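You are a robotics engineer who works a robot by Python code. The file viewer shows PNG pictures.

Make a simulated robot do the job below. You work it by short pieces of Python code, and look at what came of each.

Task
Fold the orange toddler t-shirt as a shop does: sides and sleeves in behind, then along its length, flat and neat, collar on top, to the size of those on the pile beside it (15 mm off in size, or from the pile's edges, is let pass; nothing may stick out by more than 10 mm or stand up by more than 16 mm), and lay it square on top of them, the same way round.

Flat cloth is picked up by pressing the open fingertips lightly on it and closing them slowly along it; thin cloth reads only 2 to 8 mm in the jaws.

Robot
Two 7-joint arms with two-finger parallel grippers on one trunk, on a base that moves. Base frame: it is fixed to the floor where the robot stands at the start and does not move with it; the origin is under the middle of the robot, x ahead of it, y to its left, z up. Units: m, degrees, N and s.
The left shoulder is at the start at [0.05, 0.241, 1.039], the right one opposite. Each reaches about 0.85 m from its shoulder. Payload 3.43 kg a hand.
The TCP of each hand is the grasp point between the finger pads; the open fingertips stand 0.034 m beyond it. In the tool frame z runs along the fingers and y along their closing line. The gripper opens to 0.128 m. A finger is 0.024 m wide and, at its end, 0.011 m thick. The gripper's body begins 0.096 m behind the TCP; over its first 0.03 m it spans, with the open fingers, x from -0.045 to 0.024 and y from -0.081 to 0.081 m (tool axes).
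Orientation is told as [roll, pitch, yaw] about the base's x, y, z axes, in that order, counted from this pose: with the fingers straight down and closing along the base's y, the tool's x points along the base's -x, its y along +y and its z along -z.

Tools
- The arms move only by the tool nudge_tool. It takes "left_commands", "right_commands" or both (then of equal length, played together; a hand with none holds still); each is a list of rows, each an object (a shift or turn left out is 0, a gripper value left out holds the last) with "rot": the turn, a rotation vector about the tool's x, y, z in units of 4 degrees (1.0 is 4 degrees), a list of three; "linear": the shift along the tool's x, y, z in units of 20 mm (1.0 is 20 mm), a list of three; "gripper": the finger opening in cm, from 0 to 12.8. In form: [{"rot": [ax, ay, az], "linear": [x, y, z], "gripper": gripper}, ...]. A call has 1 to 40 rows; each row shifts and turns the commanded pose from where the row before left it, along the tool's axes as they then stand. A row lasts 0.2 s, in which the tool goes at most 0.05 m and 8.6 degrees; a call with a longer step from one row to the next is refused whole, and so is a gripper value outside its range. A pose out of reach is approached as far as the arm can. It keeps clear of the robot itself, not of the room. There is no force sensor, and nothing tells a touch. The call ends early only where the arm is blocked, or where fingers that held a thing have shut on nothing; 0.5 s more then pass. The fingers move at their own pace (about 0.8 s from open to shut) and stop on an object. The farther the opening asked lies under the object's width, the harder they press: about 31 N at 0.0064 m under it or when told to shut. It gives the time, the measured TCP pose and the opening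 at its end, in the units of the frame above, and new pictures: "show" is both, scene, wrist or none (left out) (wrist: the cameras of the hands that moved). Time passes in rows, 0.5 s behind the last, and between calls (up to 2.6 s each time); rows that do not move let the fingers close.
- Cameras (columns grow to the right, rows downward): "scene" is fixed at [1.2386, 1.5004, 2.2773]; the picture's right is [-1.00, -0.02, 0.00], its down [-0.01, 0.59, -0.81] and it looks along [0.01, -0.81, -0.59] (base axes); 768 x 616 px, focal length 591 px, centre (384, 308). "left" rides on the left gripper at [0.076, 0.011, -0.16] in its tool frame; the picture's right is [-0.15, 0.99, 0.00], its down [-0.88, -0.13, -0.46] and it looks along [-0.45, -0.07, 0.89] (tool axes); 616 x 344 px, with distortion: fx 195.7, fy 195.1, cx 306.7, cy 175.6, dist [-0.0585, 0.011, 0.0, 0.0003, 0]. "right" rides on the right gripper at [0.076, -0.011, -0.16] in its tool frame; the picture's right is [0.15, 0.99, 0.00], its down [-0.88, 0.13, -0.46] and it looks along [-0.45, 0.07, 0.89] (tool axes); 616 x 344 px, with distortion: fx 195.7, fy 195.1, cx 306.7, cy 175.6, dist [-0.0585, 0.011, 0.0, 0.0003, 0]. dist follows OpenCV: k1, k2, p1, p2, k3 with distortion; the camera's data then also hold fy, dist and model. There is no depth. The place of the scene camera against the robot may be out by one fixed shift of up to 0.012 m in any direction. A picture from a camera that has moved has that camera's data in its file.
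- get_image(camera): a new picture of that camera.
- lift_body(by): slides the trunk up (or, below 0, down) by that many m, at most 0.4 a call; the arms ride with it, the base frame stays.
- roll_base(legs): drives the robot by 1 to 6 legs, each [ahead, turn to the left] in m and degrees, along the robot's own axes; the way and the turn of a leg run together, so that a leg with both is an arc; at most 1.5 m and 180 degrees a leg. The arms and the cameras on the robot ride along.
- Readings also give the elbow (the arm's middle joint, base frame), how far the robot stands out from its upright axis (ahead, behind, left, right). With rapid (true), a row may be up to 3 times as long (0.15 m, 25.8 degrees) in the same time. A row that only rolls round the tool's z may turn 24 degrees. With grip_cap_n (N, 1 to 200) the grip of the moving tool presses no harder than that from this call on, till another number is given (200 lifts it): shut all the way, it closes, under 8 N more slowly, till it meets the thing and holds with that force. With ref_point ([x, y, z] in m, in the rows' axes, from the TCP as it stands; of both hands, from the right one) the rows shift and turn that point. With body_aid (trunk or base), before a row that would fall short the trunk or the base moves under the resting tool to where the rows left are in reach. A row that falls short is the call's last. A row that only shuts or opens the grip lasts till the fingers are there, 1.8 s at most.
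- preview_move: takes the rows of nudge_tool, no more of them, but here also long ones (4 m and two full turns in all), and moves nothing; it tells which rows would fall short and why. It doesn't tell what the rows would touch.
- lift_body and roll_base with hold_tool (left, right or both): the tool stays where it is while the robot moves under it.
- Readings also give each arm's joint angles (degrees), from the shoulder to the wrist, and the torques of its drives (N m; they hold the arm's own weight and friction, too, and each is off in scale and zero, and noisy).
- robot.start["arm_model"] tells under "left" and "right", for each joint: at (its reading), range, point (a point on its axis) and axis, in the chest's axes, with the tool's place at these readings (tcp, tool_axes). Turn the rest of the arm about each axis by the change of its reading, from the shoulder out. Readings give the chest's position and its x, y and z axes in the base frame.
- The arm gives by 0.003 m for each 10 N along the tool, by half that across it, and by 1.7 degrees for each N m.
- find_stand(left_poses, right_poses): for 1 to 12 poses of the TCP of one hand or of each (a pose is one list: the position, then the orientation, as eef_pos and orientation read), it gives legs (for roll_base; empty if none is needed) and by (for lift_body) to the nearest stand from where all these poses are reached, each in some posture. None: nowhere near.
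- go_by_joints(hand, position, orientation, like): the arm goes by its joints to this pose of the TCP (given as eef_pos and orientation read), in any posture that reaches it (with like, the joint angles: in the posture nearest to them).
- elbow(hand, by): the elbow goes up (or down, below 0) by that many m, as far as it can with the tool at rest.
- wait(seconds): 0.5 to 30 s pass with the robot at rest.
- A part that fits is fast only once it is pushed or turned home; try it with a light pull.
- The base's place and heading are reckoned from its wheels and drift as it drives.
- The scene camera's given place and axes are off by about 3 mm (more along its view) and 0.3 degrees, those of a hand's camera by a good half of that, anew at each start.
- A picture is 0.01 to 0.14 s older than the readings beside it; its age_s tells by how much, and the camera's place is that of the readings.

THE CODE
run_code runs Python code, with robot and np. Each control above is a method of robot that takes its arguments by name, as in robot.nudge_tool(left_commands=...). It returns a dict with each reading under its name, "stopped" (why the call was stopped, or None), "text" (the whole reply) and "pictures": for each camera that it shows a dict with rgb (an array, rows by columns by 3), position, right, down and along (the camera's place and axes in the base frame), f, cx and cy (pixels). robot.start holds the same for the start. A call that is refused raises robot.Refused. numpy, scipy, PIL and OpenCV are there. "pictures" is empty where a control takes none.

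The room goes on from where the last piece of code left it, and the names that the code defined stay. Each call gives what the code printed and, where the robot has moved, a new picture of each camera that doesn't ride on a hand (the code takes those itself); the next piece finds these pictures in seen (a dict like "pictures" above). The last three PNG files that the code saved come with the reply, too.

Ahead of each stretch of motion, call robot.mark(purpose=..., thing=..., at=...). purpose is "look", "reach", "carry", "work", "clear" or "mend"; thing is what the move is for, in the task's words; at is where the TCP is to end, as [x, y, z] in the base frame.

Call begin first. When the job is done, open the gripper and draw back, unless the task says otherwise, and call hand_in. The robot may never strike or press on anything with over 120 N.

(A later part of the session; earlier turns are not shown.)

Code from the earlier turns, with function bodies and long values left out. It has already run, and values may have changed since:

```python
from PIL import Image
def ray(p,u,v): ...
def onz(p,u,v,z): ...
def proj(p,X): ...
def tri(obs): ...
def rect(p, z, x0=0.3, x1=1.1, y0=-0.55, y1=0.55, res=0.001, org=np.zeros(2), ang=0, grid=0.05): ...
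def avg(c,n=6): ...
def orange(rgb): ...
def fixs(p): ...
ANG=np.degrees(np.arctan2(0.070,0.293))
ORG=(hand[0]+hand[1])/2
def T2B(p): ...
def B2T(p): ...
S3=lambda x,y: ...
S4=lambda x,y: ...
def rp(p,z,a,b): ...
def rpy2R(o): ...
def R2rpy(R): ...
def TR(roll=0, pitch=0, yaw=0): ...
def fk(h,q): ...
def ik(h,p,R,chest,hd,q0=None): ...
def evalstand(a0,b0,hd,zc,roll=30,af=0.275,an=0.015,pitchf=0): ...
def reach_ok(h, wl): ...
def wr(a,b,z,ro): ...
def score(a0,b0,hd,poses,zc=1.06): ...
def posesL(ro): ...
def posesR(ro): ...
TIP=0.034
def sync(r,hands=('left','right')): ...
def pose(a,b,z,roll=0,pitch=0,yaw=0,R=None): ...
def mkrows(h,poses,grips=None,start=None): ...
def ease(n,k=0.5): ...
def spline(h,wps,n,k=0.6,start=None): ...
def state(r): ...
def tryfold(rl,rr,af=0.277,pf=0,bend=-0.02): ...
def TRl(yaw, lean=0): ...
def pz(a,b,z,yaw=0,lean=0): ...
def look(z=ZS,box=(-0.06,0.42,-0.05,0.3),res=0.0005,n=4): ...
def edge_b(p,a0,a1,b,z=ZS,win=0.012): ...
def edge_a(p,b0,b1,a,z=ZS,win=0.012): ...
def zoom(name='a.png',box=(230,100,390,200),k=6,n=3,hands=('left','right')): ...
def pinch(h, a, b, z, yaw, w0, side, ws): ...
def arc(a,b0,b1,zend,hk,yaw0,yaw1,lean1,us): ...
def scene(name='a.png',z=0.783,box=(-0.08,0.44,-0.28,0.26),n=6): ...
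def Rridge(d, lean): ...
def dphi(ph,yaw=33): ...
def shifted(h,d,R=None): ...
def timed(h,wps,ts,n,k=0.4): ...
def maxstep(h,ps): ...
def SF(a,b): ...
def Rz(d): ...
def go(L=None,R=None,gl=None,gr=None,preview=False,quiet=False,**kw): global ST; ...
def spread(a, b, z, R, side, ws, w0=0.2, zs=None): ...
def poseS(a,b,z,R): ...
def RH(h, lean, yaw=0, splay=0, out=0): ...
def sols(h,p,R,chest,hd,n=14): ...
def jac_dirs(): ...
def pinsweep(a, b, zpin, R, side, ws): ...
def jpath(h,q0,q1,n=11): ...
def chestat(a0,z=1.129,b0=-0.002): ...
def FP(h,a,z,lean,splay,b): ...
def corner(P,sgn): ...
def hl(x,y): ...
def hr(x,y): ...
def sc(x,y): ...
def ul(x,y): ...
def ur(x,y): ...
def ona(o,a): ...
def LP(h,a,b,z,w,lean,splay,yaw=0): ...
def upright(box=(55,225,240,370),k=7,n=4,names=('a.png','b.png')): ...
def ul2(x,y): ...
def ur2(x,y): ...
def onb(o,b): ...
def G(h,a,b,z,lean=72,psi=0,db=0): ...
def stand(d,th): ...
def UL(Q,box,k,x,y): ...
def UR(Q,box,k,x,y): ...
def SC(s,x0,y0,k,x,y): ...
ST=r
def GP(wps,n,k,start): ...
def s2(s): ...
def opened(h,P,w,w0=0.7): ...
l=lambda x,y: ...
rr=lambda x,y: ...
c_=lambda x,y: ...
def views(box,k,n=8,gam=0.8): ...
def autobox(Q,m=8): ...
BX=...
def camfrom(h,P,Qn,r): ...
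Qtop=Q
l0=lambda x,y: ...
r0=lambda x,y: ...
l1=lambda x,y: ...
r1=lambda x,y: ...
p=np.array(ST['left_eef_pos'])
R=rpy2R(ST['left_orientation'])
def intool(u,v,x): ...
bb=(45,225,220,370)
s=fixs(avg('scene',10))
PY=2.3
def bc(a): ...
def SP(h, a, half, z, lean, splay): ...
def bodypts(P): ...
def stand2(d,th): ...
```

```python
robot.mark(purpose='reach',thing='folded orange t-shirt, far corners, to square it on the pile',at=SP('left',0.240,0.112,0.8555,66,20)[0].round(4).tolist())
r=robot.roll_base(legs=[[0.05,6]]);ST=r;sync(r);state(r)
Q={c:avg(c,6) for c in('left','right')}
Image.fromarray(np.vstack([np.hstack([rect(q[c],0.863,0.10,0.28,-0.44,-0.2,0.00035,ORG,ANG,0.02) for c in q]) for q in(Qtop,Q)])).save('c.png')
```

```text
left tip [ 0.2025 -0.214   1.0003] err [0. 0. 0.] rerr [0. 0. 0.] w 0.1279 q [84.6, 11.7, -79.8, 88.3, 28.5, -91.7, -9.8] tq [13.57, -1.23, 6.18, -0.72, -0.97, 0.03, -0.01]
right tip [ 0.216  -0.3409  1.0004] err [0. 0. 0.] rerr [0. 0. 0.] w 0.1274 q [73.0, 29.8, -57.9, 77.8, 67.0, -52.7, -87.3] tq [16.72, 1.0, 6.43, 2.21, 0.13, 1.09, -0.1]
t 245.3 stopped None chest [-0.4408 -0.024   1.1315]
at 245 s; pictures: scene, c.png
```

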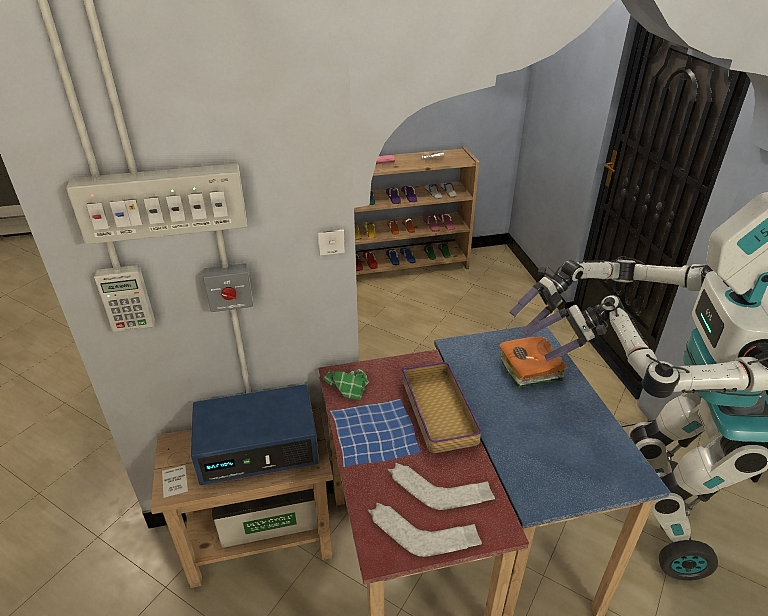

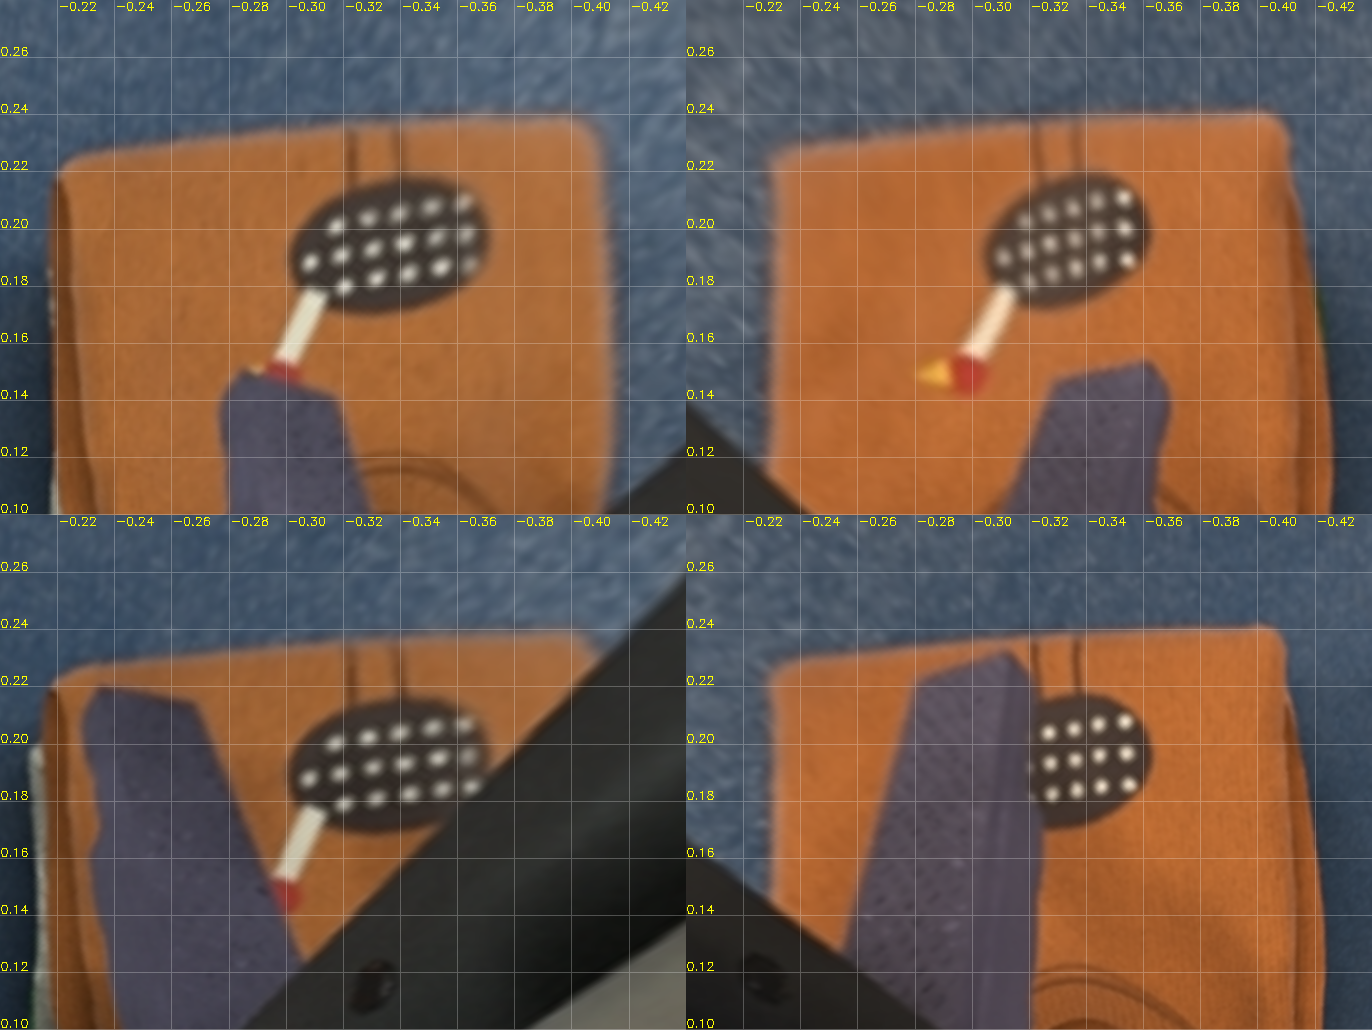

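```python
aT={'left':0.236,'right':0.244};zc=0.8545
Pth={}
for h in aT:
    A=spline(h,[SP(h,aT[h]-0.008,0.112,0.925,63,18),SP(h,aT[h],0.112,0.866,66,20),SP(h,aT[h],0.104,zc,66,20)],13,0.8)
    Pth[h]=(A,[SP(h,aT[h],0.104-0.019*u,zc,66,20) for u in ease(6,0.6)])
print(maxstep('left',Pth['left'][0]),maxstep('right',Pth['right'][0]))
r=go(L=sum(Pth['left'],[]),R=sum(Pth['right'],[]),gl=[0]*19,gr=[0]*19,preview=True)
if 'every row' in r['text']:
    robot.mark(purpose='work',thing='folded orange t-shirt, square its far corners on the pile',at=Pth['left'][1][-1][0].round(4).tolist())
    r=go(L=sum(Pth['left'],[]),R=sum(Pth['right'],[]),gl=[0]*19,gr=[0]*19)
    Q=upright((110,260,200,420),6)
    s=fixs(avg('scene',8));Image.fromarray(s['rgb']).crop((485,318,585,393)).resize((1200,900),Image.LANCZOS).save('c.png')
```

```text
(np.float64(0.017), np.float64(1.8)) (np.float64(0.023), np.float64(1.3))
every row is in reach
left tip [ 0.2369 -0.2231  0.8547] err [ 0.7 -0.5  0.3] rerr [0.  0.1 0.1] w 0.0281 q [68.7, 15.2, -91.3, 82.0, 2.7, -69.0, 1.2] tq [13.13, -1.81, 5.95, 0.43, -1.02, -0.18, -0.03]
right tip [ 0.2522 -0.4144  0.8545] err [0.3 0.4 0.1] rerr [-0.2  0.1 -0.1] w 0.0325 q [56.9, 20.7, -42.0, 44.9, 94.5, -38.2, -146.9] tq [17.63, 1.69, 3.83, 4.65, 0.64, 0.81, -0.15]
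t 249.6 stopped None chest [-0.4404 -0.0241  1.1317]
NOTE ["left joints allow a turn about the tool's z of: [220.0, -230.0]", "right joints allow a turn about the tool's z of: [340.0, -20.0]"]
at 251 s; pictures: scene, a.png, b.png, c.png
```

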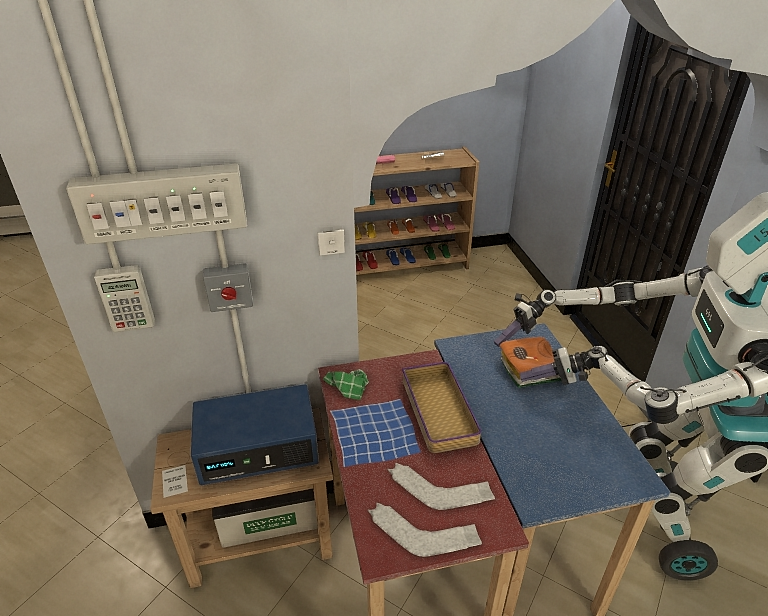

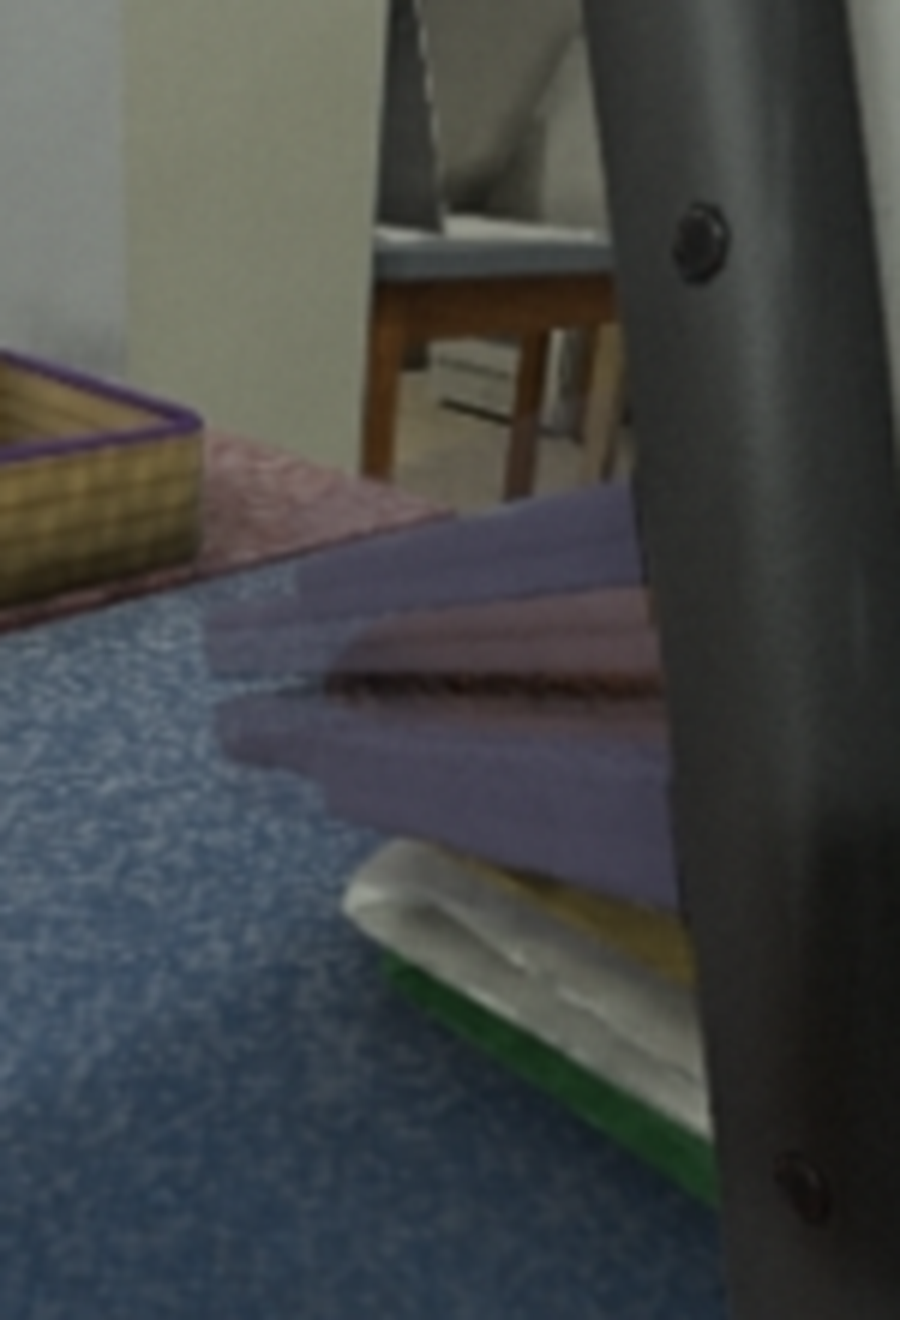

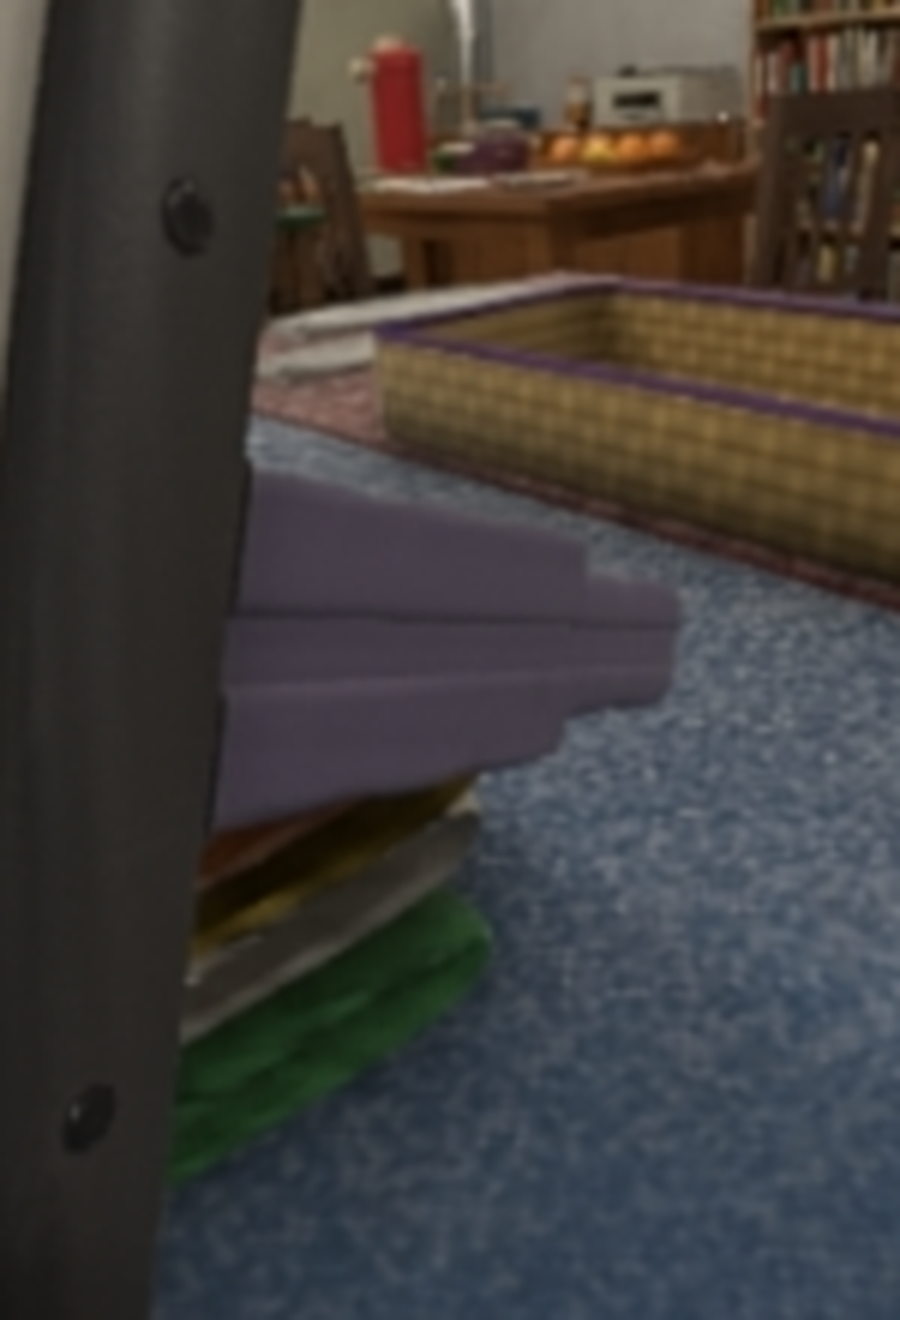

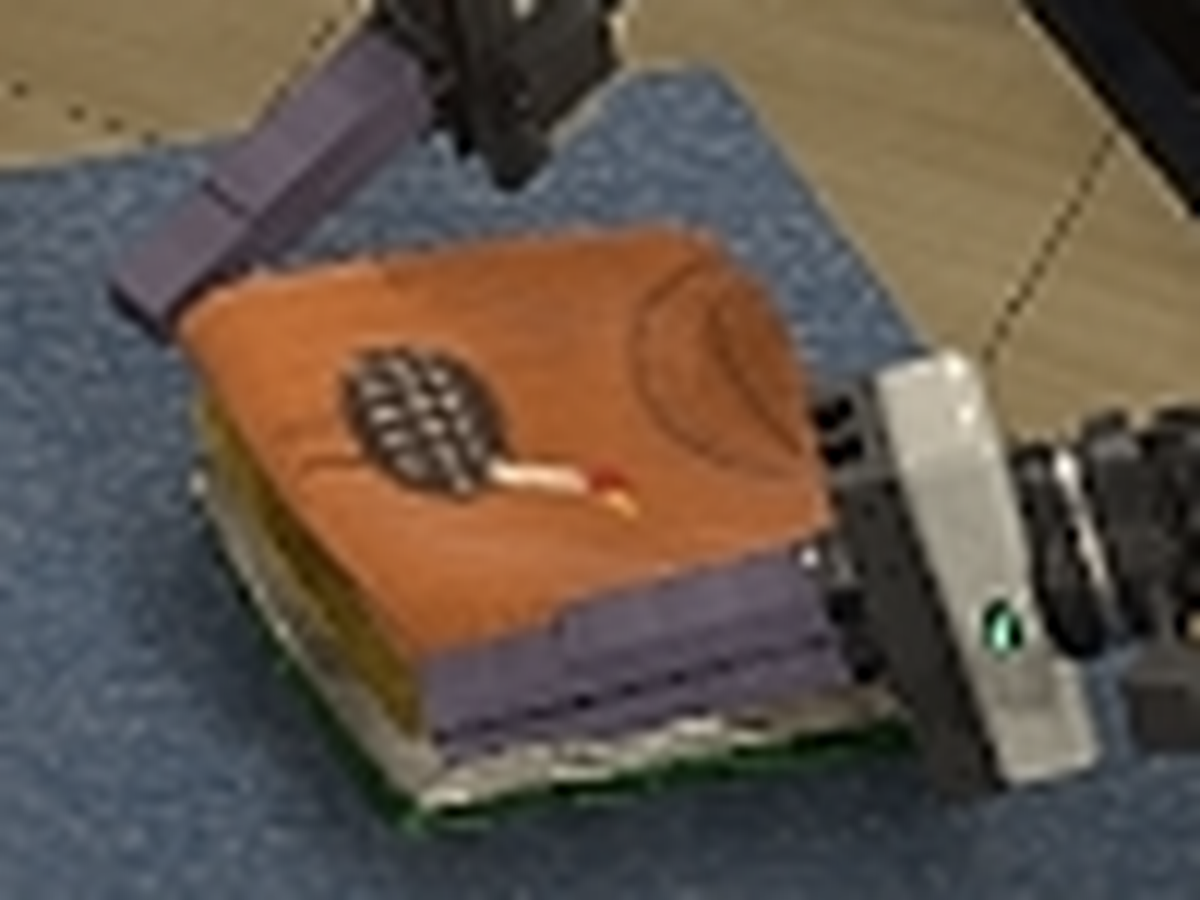

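```python
s=fixs(avg('scene',14));S=s2(s)
Image.fromarray(s['rgb']).crop((490,328,570,392)).resize((1280,1024),Image.BICUBIC).save('c.png')
Q=upright((120,230,250,370),9,6)
```

```text
at 251 s; pictures: c.png, a.png, b.png
```

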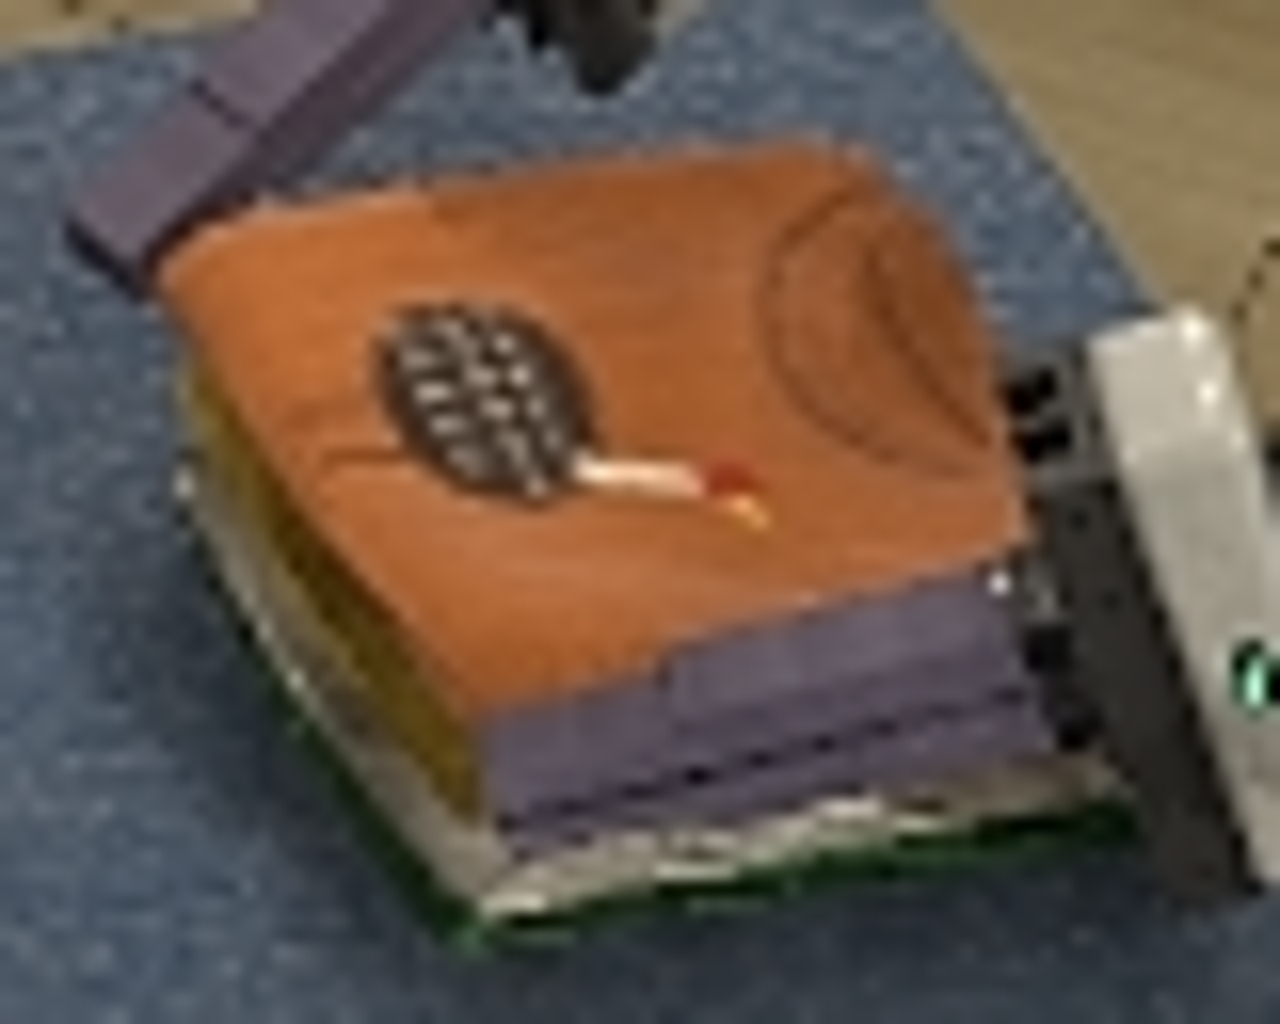

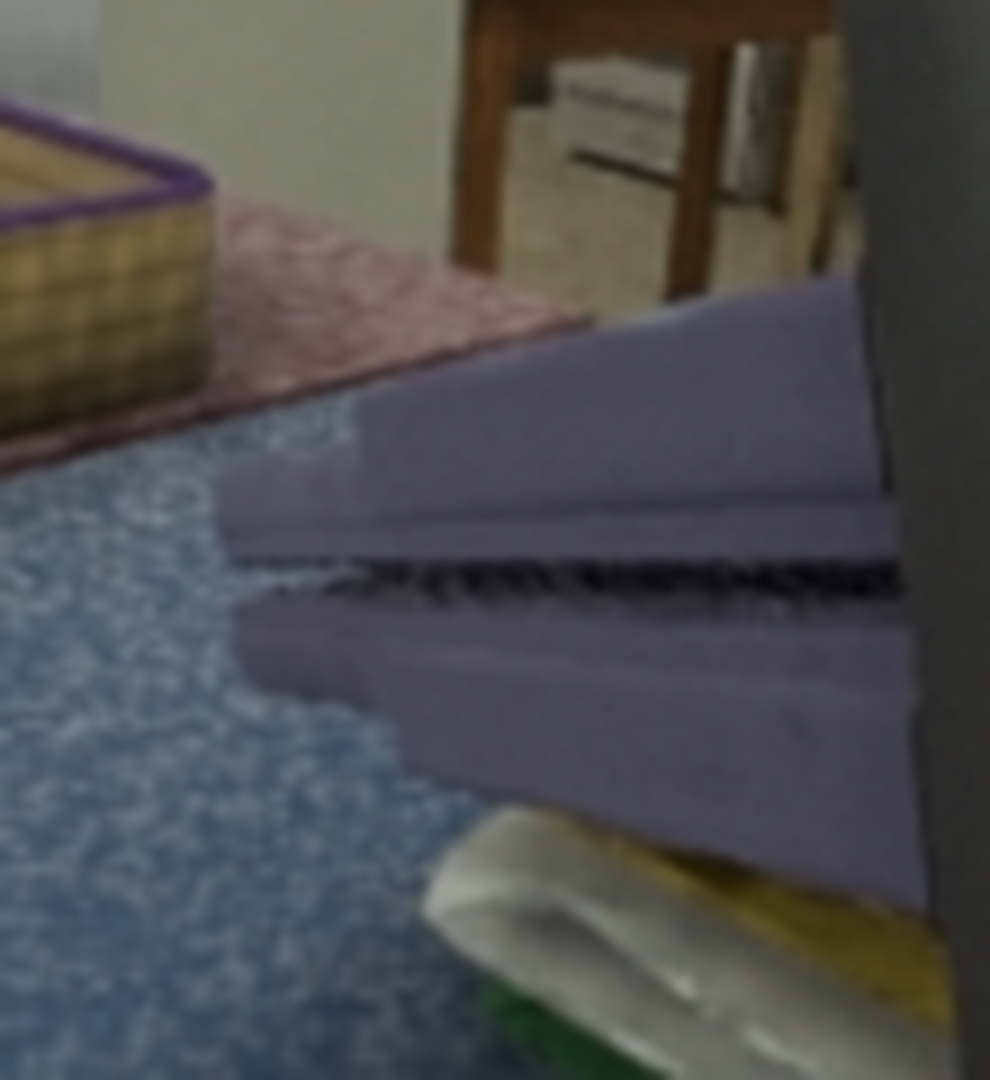

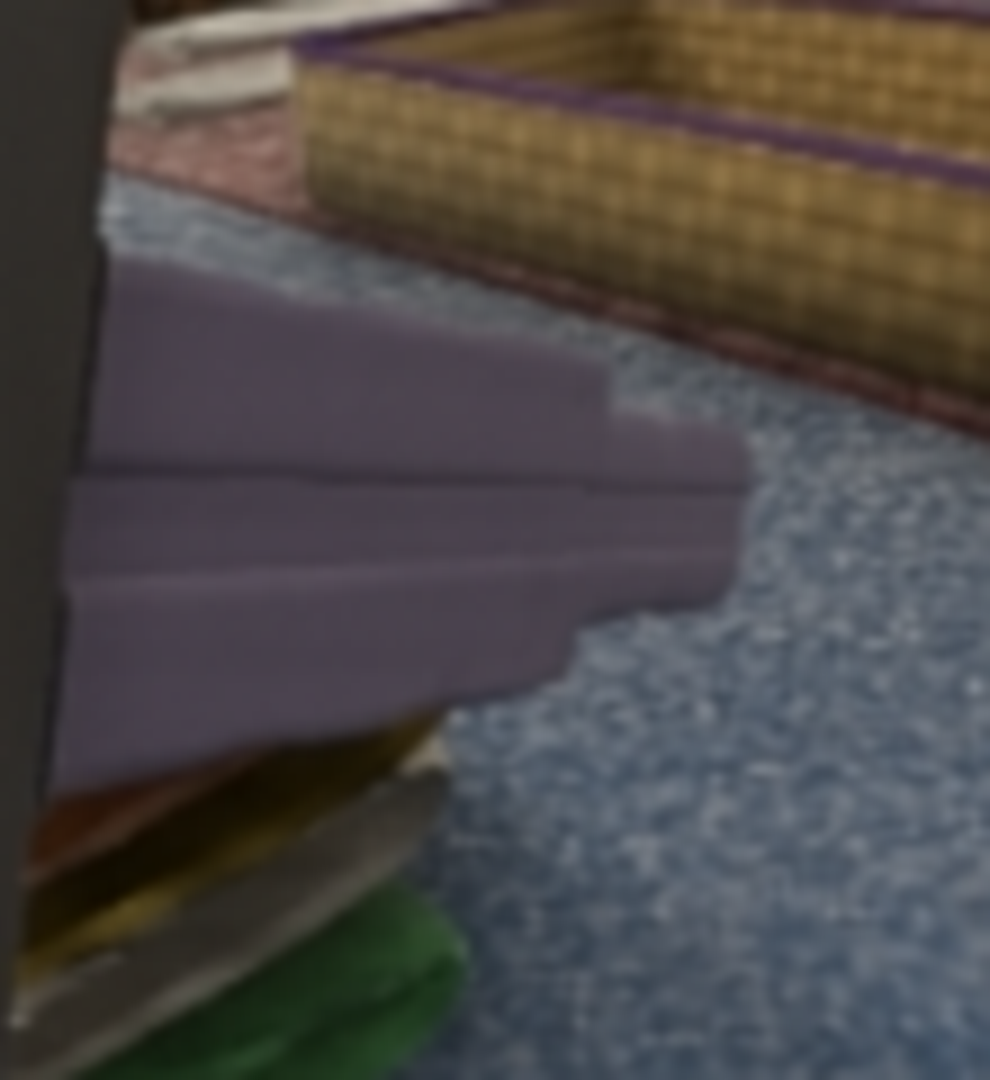

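```python
r=robot.get_image(camera='left');print(r['text'][:900])
```

```text
taken
at 251 s; pictures: none, as the robot has not moved
```

```python
def up_(P,d):
    p,R=P;u=R[:,1]*(1 if R[2,1]>0 else -1);return (p+u*d,R)
zc=0.8545
L=[up_(SP('left',0.236,hf,zc,66,20),d) for hf,d in((0.085,0),(0.085,0.002),(0.085,0.005),(0.088,0.005),(0.095,0.005),(0.102,0.004),(0.105,0.002),(0.105,0),(0.105,0),(0.104,0))]
gl=[1.8,1.8,1.8,1.8,1.8,1.8,0,0,0,0]
r=go(L=L,gl=gl,preview=True)
if 'every row' in r['text']:
    robot.mark(purpose='mend',thing='folded orange t-shirt, far left corner',at=L[-1][0].round(4).tolist())
    r=go(L=L,gl=gl,grip_cap_n=200)
    s=fixs(avg('scene',10));Image.fromarray(s['rgb']).crop((490,328,570,392)).resize((1280,1024),Image.BICUBIC).save('c.png')
    Q=upright((120,230,250,370),9,4)
```

```text
every row is in reach
left tip [ 0.2356 -0.2042  0.8545] err [ 0.2 -0.5  0.1] rerr [-0.1  0.1 -0. ] w 0.0 q [68.2, 18.8, -91.1, 86.1, 2.1, -69.5, 1.3] tq [12.64, -1.6, 6.1, 0.04, -1.03, -0.18, -0.01]
right tip [ 0.252  -0.4144  0.8547] err [0.1 0.4 0.3] rerr [-0.2  0.1 -0.1] w 0.0 q [56.9, 20.7, -42.0, 45.0, 94.4, -38.2, -146.8] tq [18.06, 1.72, 3.98, 4.41, 0.74, 0.69, -0.14]
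t 254.1 stopped None chest [-0.4404 -0.0241  1.1317]
NOTE ["left joints allow a turn about the tool's z of: [220.0, -230.0]"]
at 254 s; pictures: scene, c.png, a.png, b.png
```

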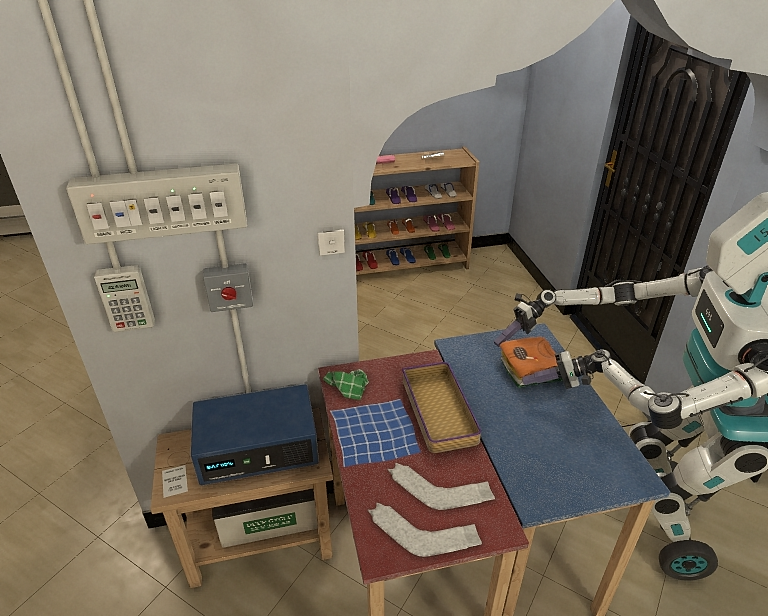

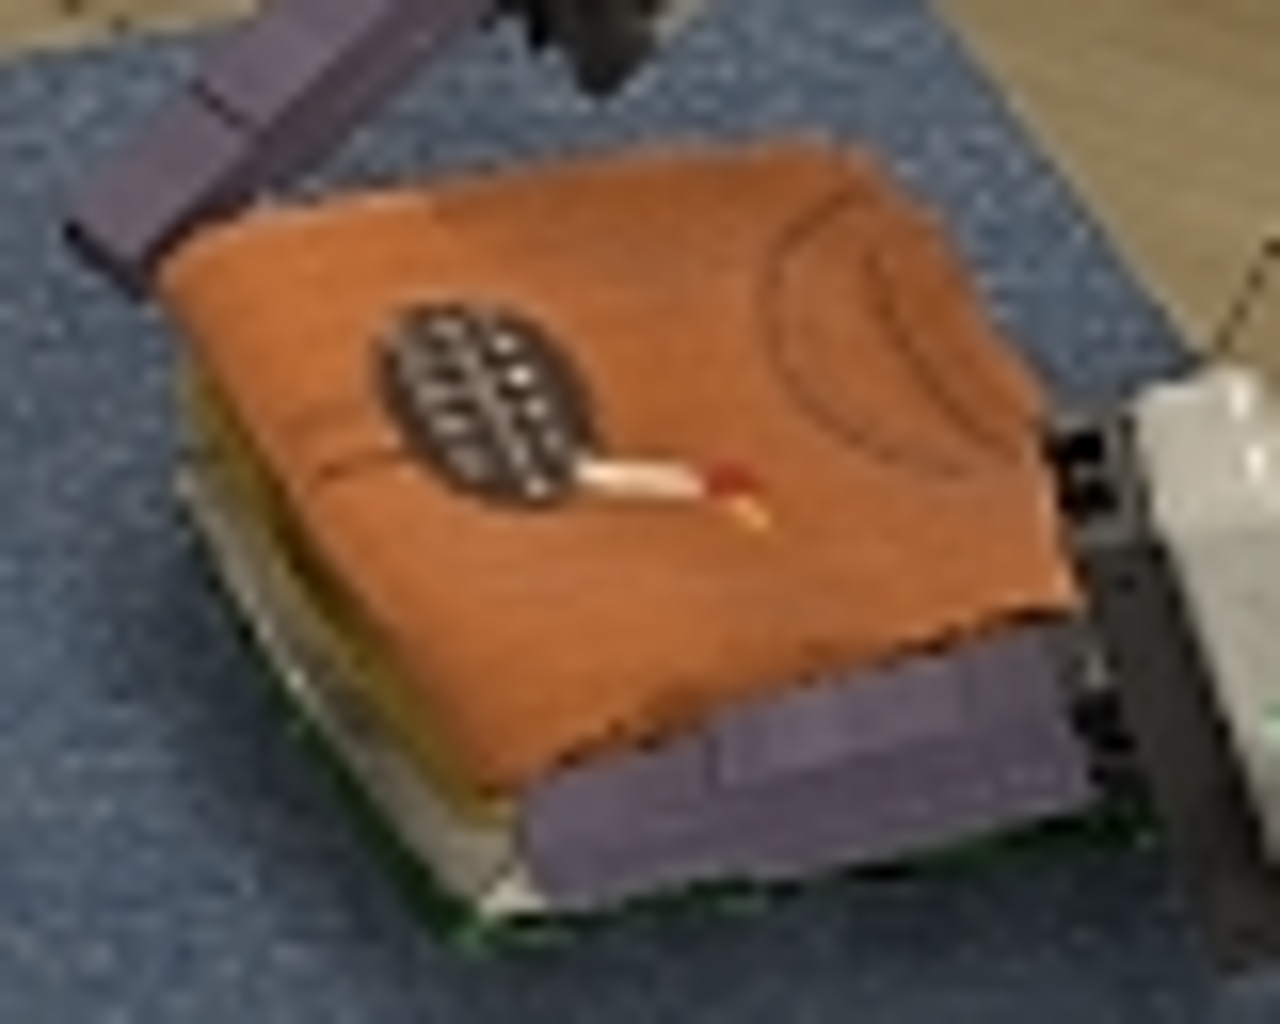

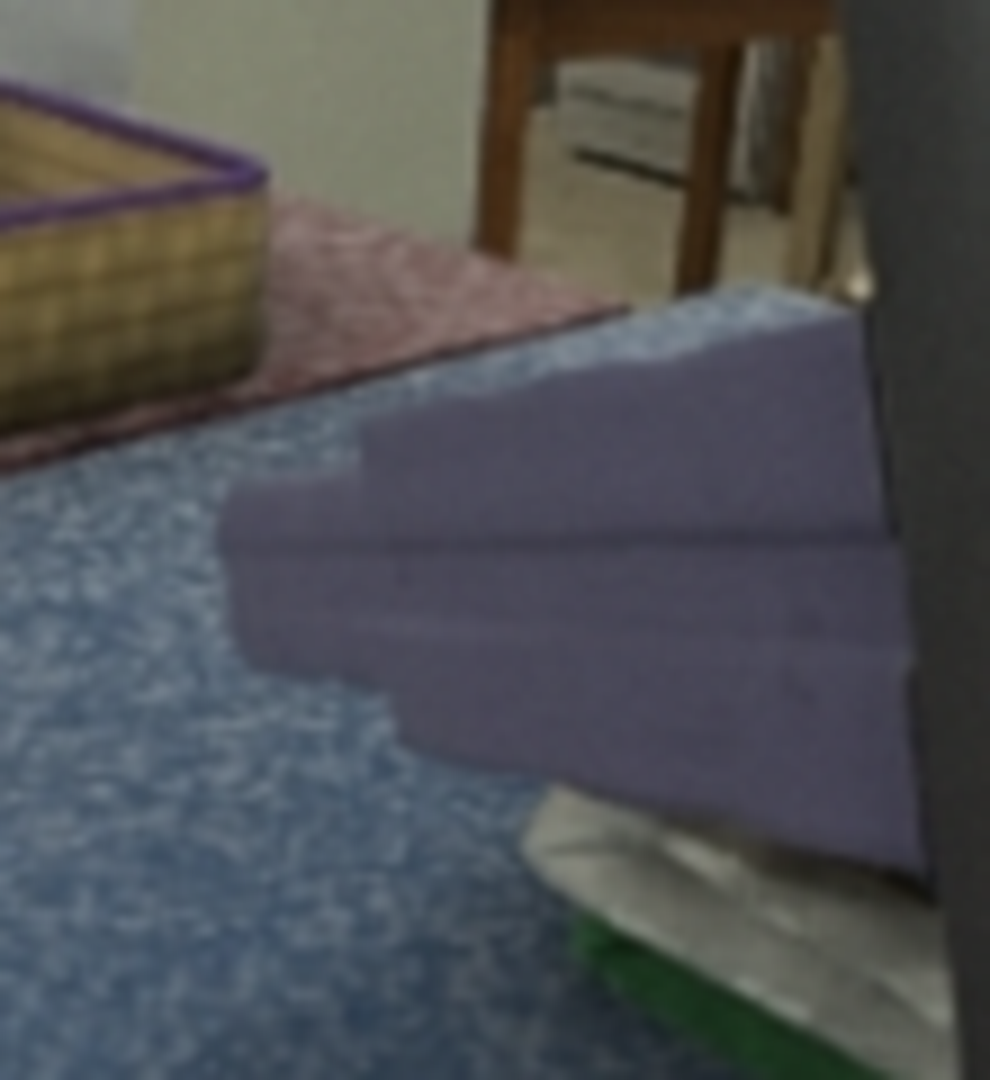

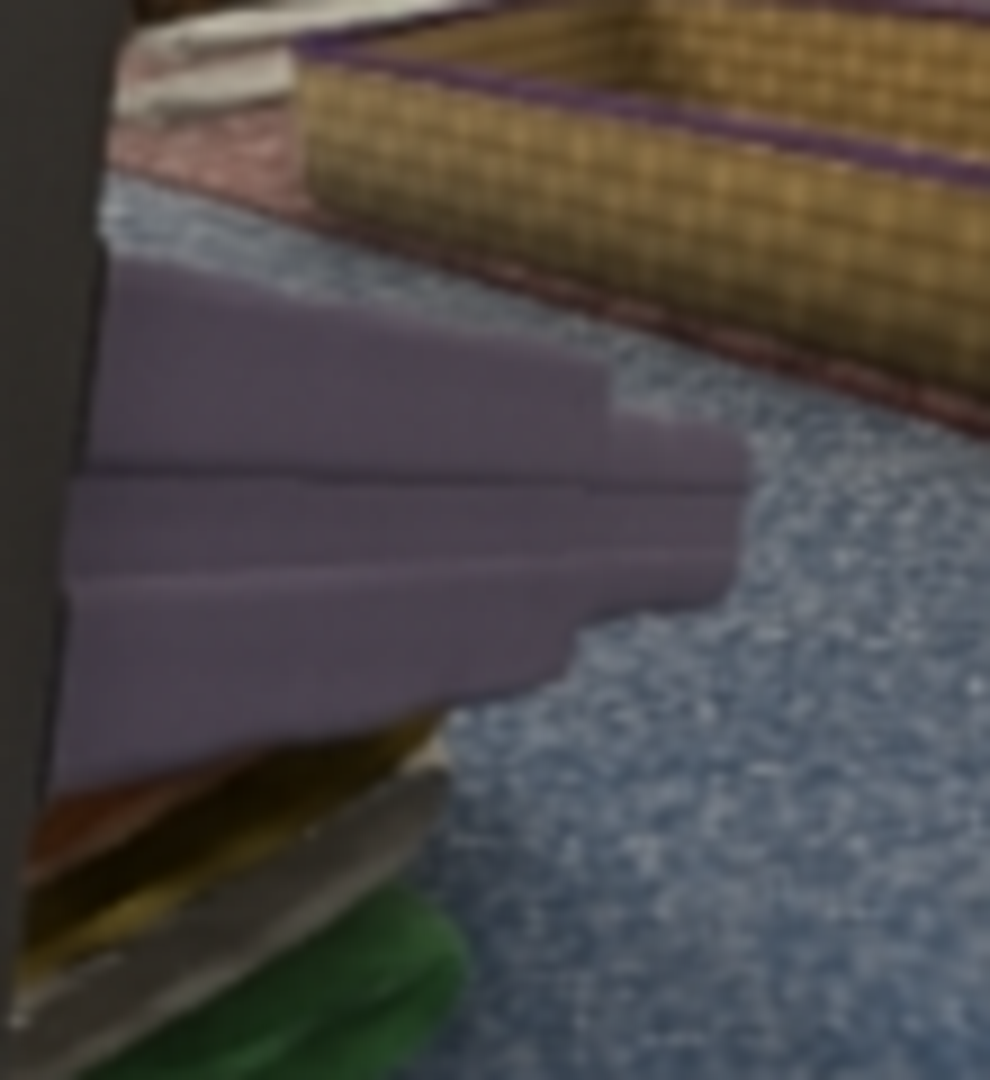

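```python
u=ease(8,0.6)
L=[SP('left',0.235,0.104-0.024*t,0.8535,66,20) for t in u]
R_=[SP('right',0.244,0.085-0.005*t**2,0.8540,66,20) for t in u]
robot.mark(purpose='work',thing='folded orange t-shirt, square its far corners on the pile',at=L[-1][0].round(4).tolist())
r=go(L=L,R=R_,gl=[0]*8,gr=[0]*8)
s=fixs(avg('scene',10));Image.fromarray(s['rgb']).crop((490,328,570,392)).resize((1280,1024),Image.BICUBIC).save('c.png')
Q=upright((120,230,250,370),9,4)
```

```text
left tip [ 0.2361 -0.2275  0.8536] err [0.6 0.2 0.2] rerr [0.  0.1 0.1] w 0.0 q [69.1, 14.4, -91.9, 81.2, 3.1, -68.9, 1.7] tq [12.87, -1.96, 6.01, 0.2, -1.0, -0.03, -0.03]
right tip [ 0.2521 -0.41    0.854 ] err [ 0.3 -0.2  0.1] rerr [-0.2  0.1 -0.1] w 0.0 q [56.6, 20.8, -42.4, 46.0, 93.7, -37.7, -145.5] tq [18.03, 1.8, 4.18, 4.82, 0.67, 0.8, -0.11]
t 255.9 stopped None chest [-0.4404 -0.0241  1.131 ]
NOTE ["left joints allow a turn about the tool's z of: [220.0, -230.0]", "right joints allow a turn about the tool's z of: [340.0, -20.0]"]
at 256 s; pictures: scene, c.png, a.png, b.png
```

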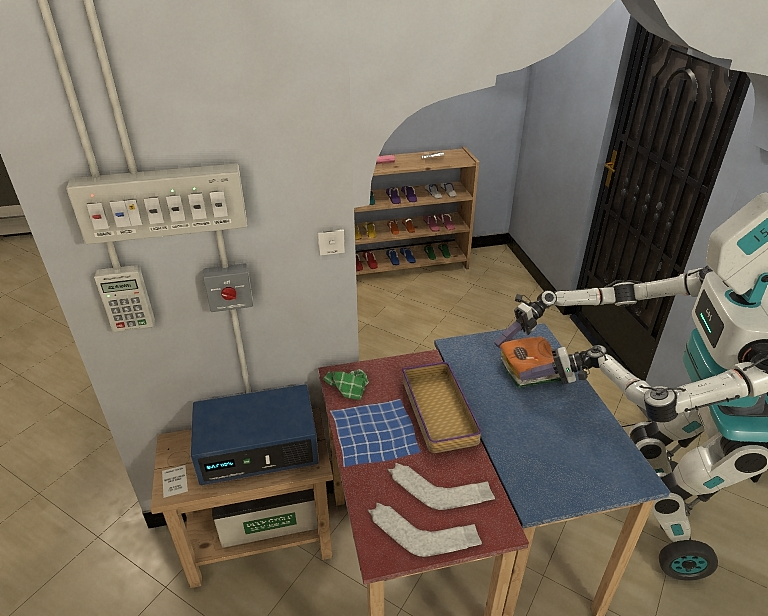

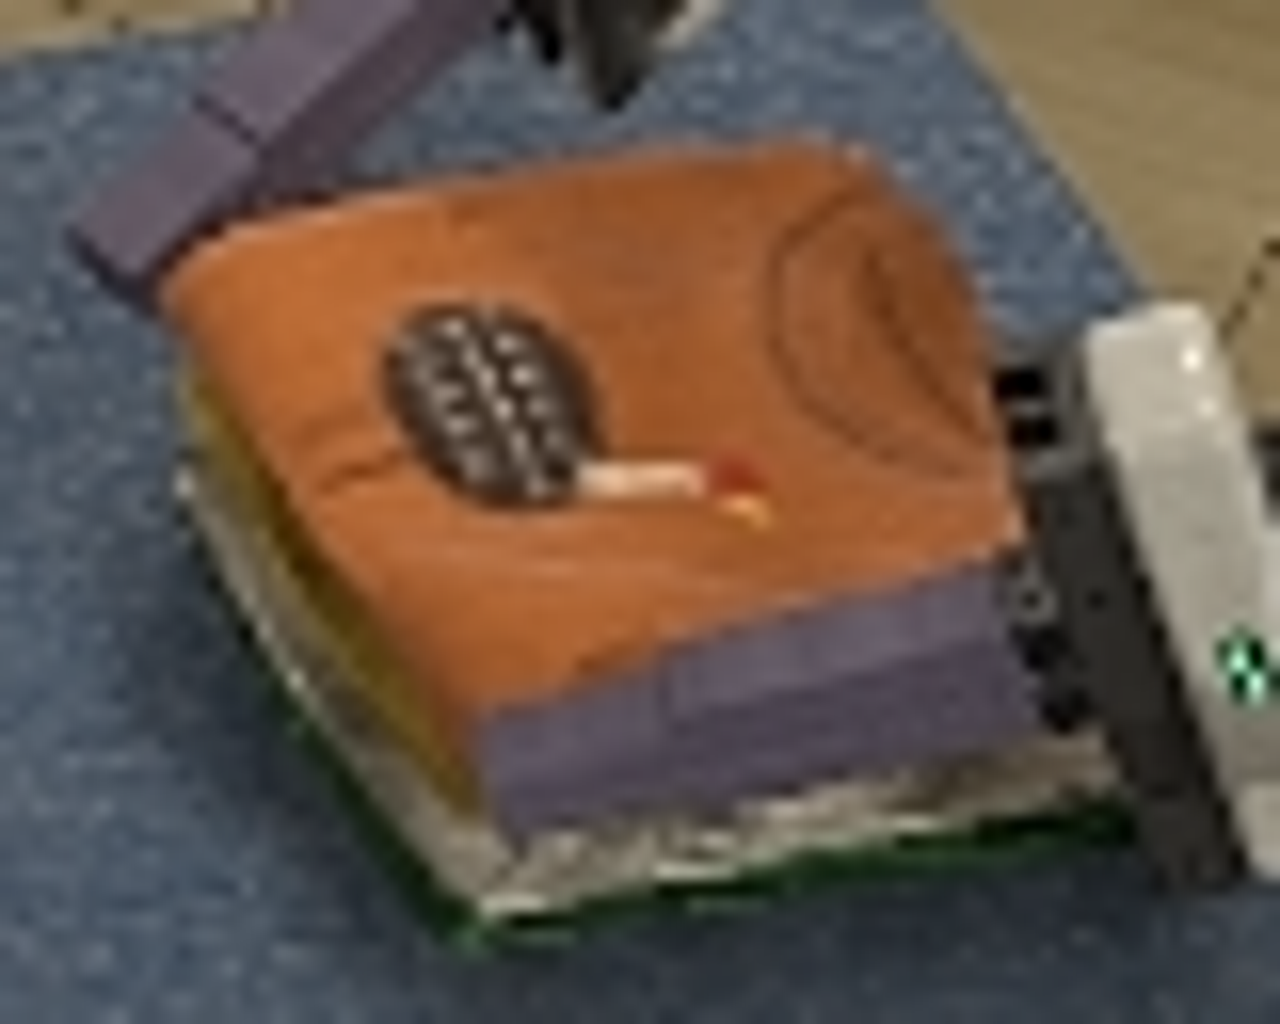

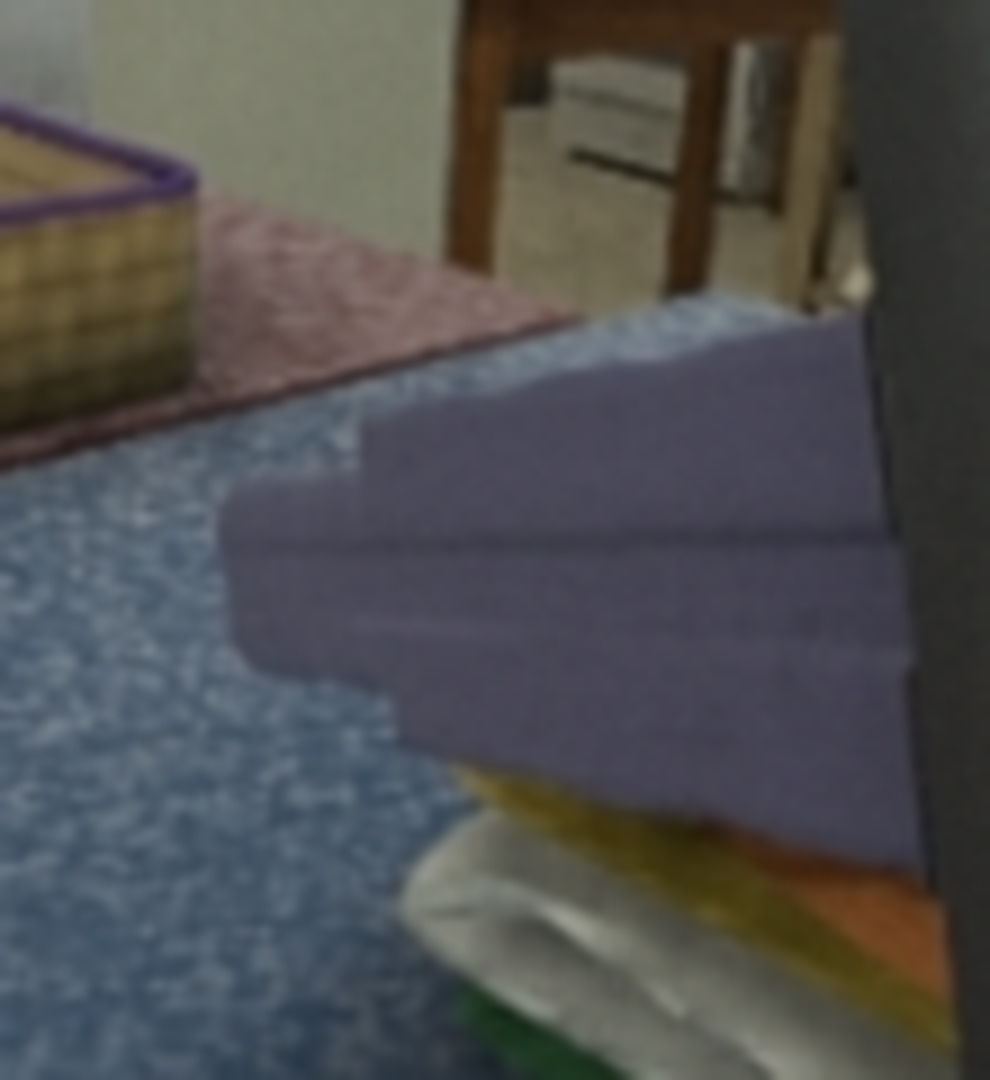

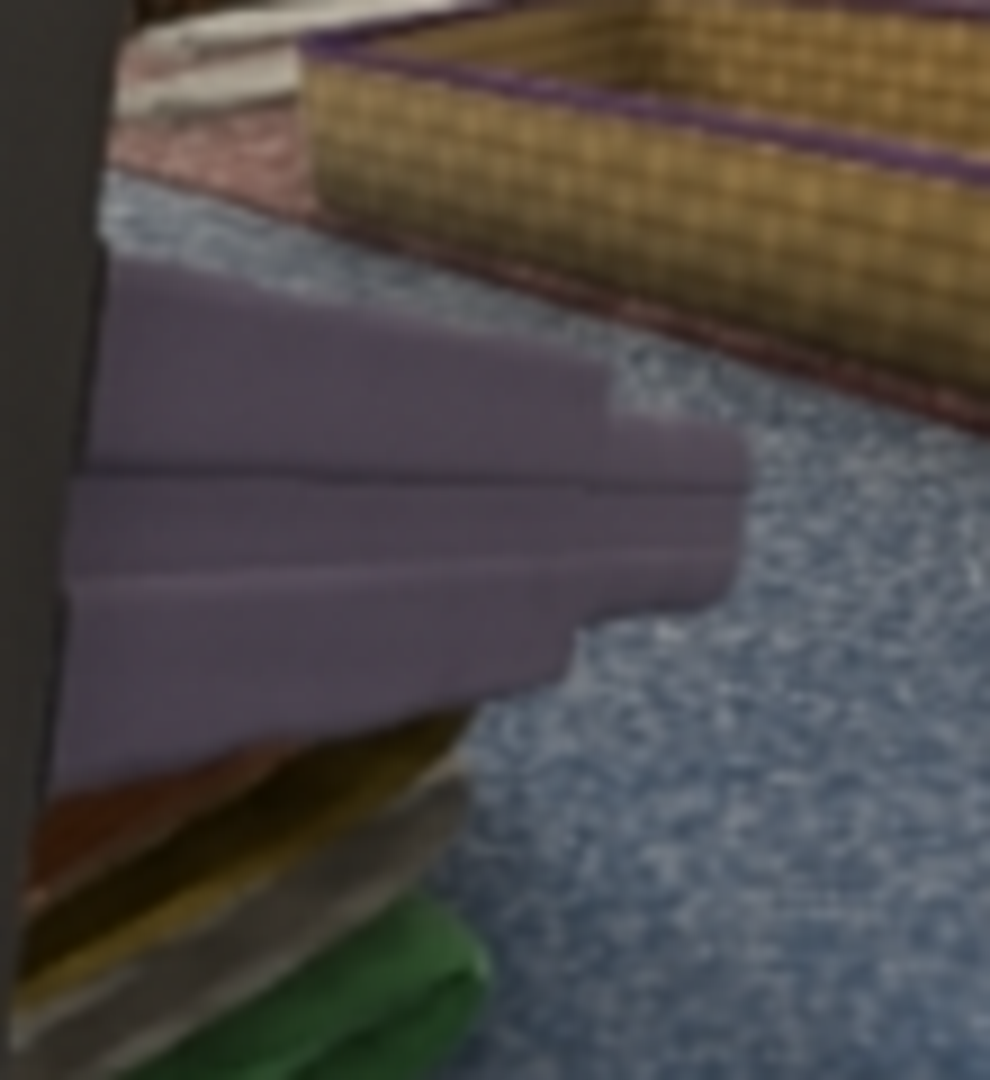

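```python
Pth={h:spline(h,[SP(h,aT[h],0.100,0.857,66,20),SP(h,aT[h]-0.008,0.103,0.90,61,16),SP(h,0.205,0.070,0.985,48,8)],13,0.8) for h in aT}
print(maxstep('left',Pth['left']))
r=go(L=Pth['left'],R=Pth['right'],gl=[0]*13,gr=[0]*13,preview=True)
def toplook(z=0.847,k=6):
    global Q,BX
    Q={c:avg(c,1) for c in('left','right')};BX=autobox(Q,2);print(BX)
    Q=views(BX,k)
    # rectified in the pile's own frame: up = along the pile, 0 = its centre line
    org=T2B([0,bc(0),0])[:2]
    Image.fromarray(np.hstack([rect(Q[c],z,0.01,0.27,-0.12,0.12,0.0003,org,ANG+2.5,0.01) for c in Q])).save('c.png')
    return Q
if 'every row' in r['text']:
    robot.mark(purpose='clear',thing='folded orange t-shirt',at=Pth['left'][-1][0].round(4).tolist())
    r=go(L=Pth['left'],R=Pth['right'],gl=[0]*13,gr=[0]*13)
    Q=toplook()
```

```text
(np.float64(0.019), np.float64(2.7))
every row is in reach
left tip [ 0.2032 -0.2382  0.9853] err [-0.2  0.3  0.2] rerr [-0.1 -0.2 -0. ] w 0.0 q [85.2, 3.2, -76.6, 73.8, 33.7, -92.7, -12.6] tq [13.47, -0.52, 5.46, -0.13, -0.93, 0.16, 0.02]
right tip [ 0.2101 -0.402   0.9855] err [ 0.2 -0.1  0.4] rerr [ 0.  -0.1  0.3] w 0.0 q [77.0, 30.4, -59.8, 71.3, 67.4, -60.1, -85.4] tq [17.32, 0.93, 6.28, 1.43, 0.18, 1.06, -0.2]
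t 259.1 stopped None chest [-0.4403 -0.024   1.1311]
NOTE ["left joints allow a turn about the tool's z of: [170.0, -200.0]", "right joints allow a turn about the tool's z of: [300.0, -90.0]"]
{'left': (117, 312, 92, 302), 'right': (114, 310, 309, 524)}
at 259 s; pictures: scene, a.png, b.png, c.png
```

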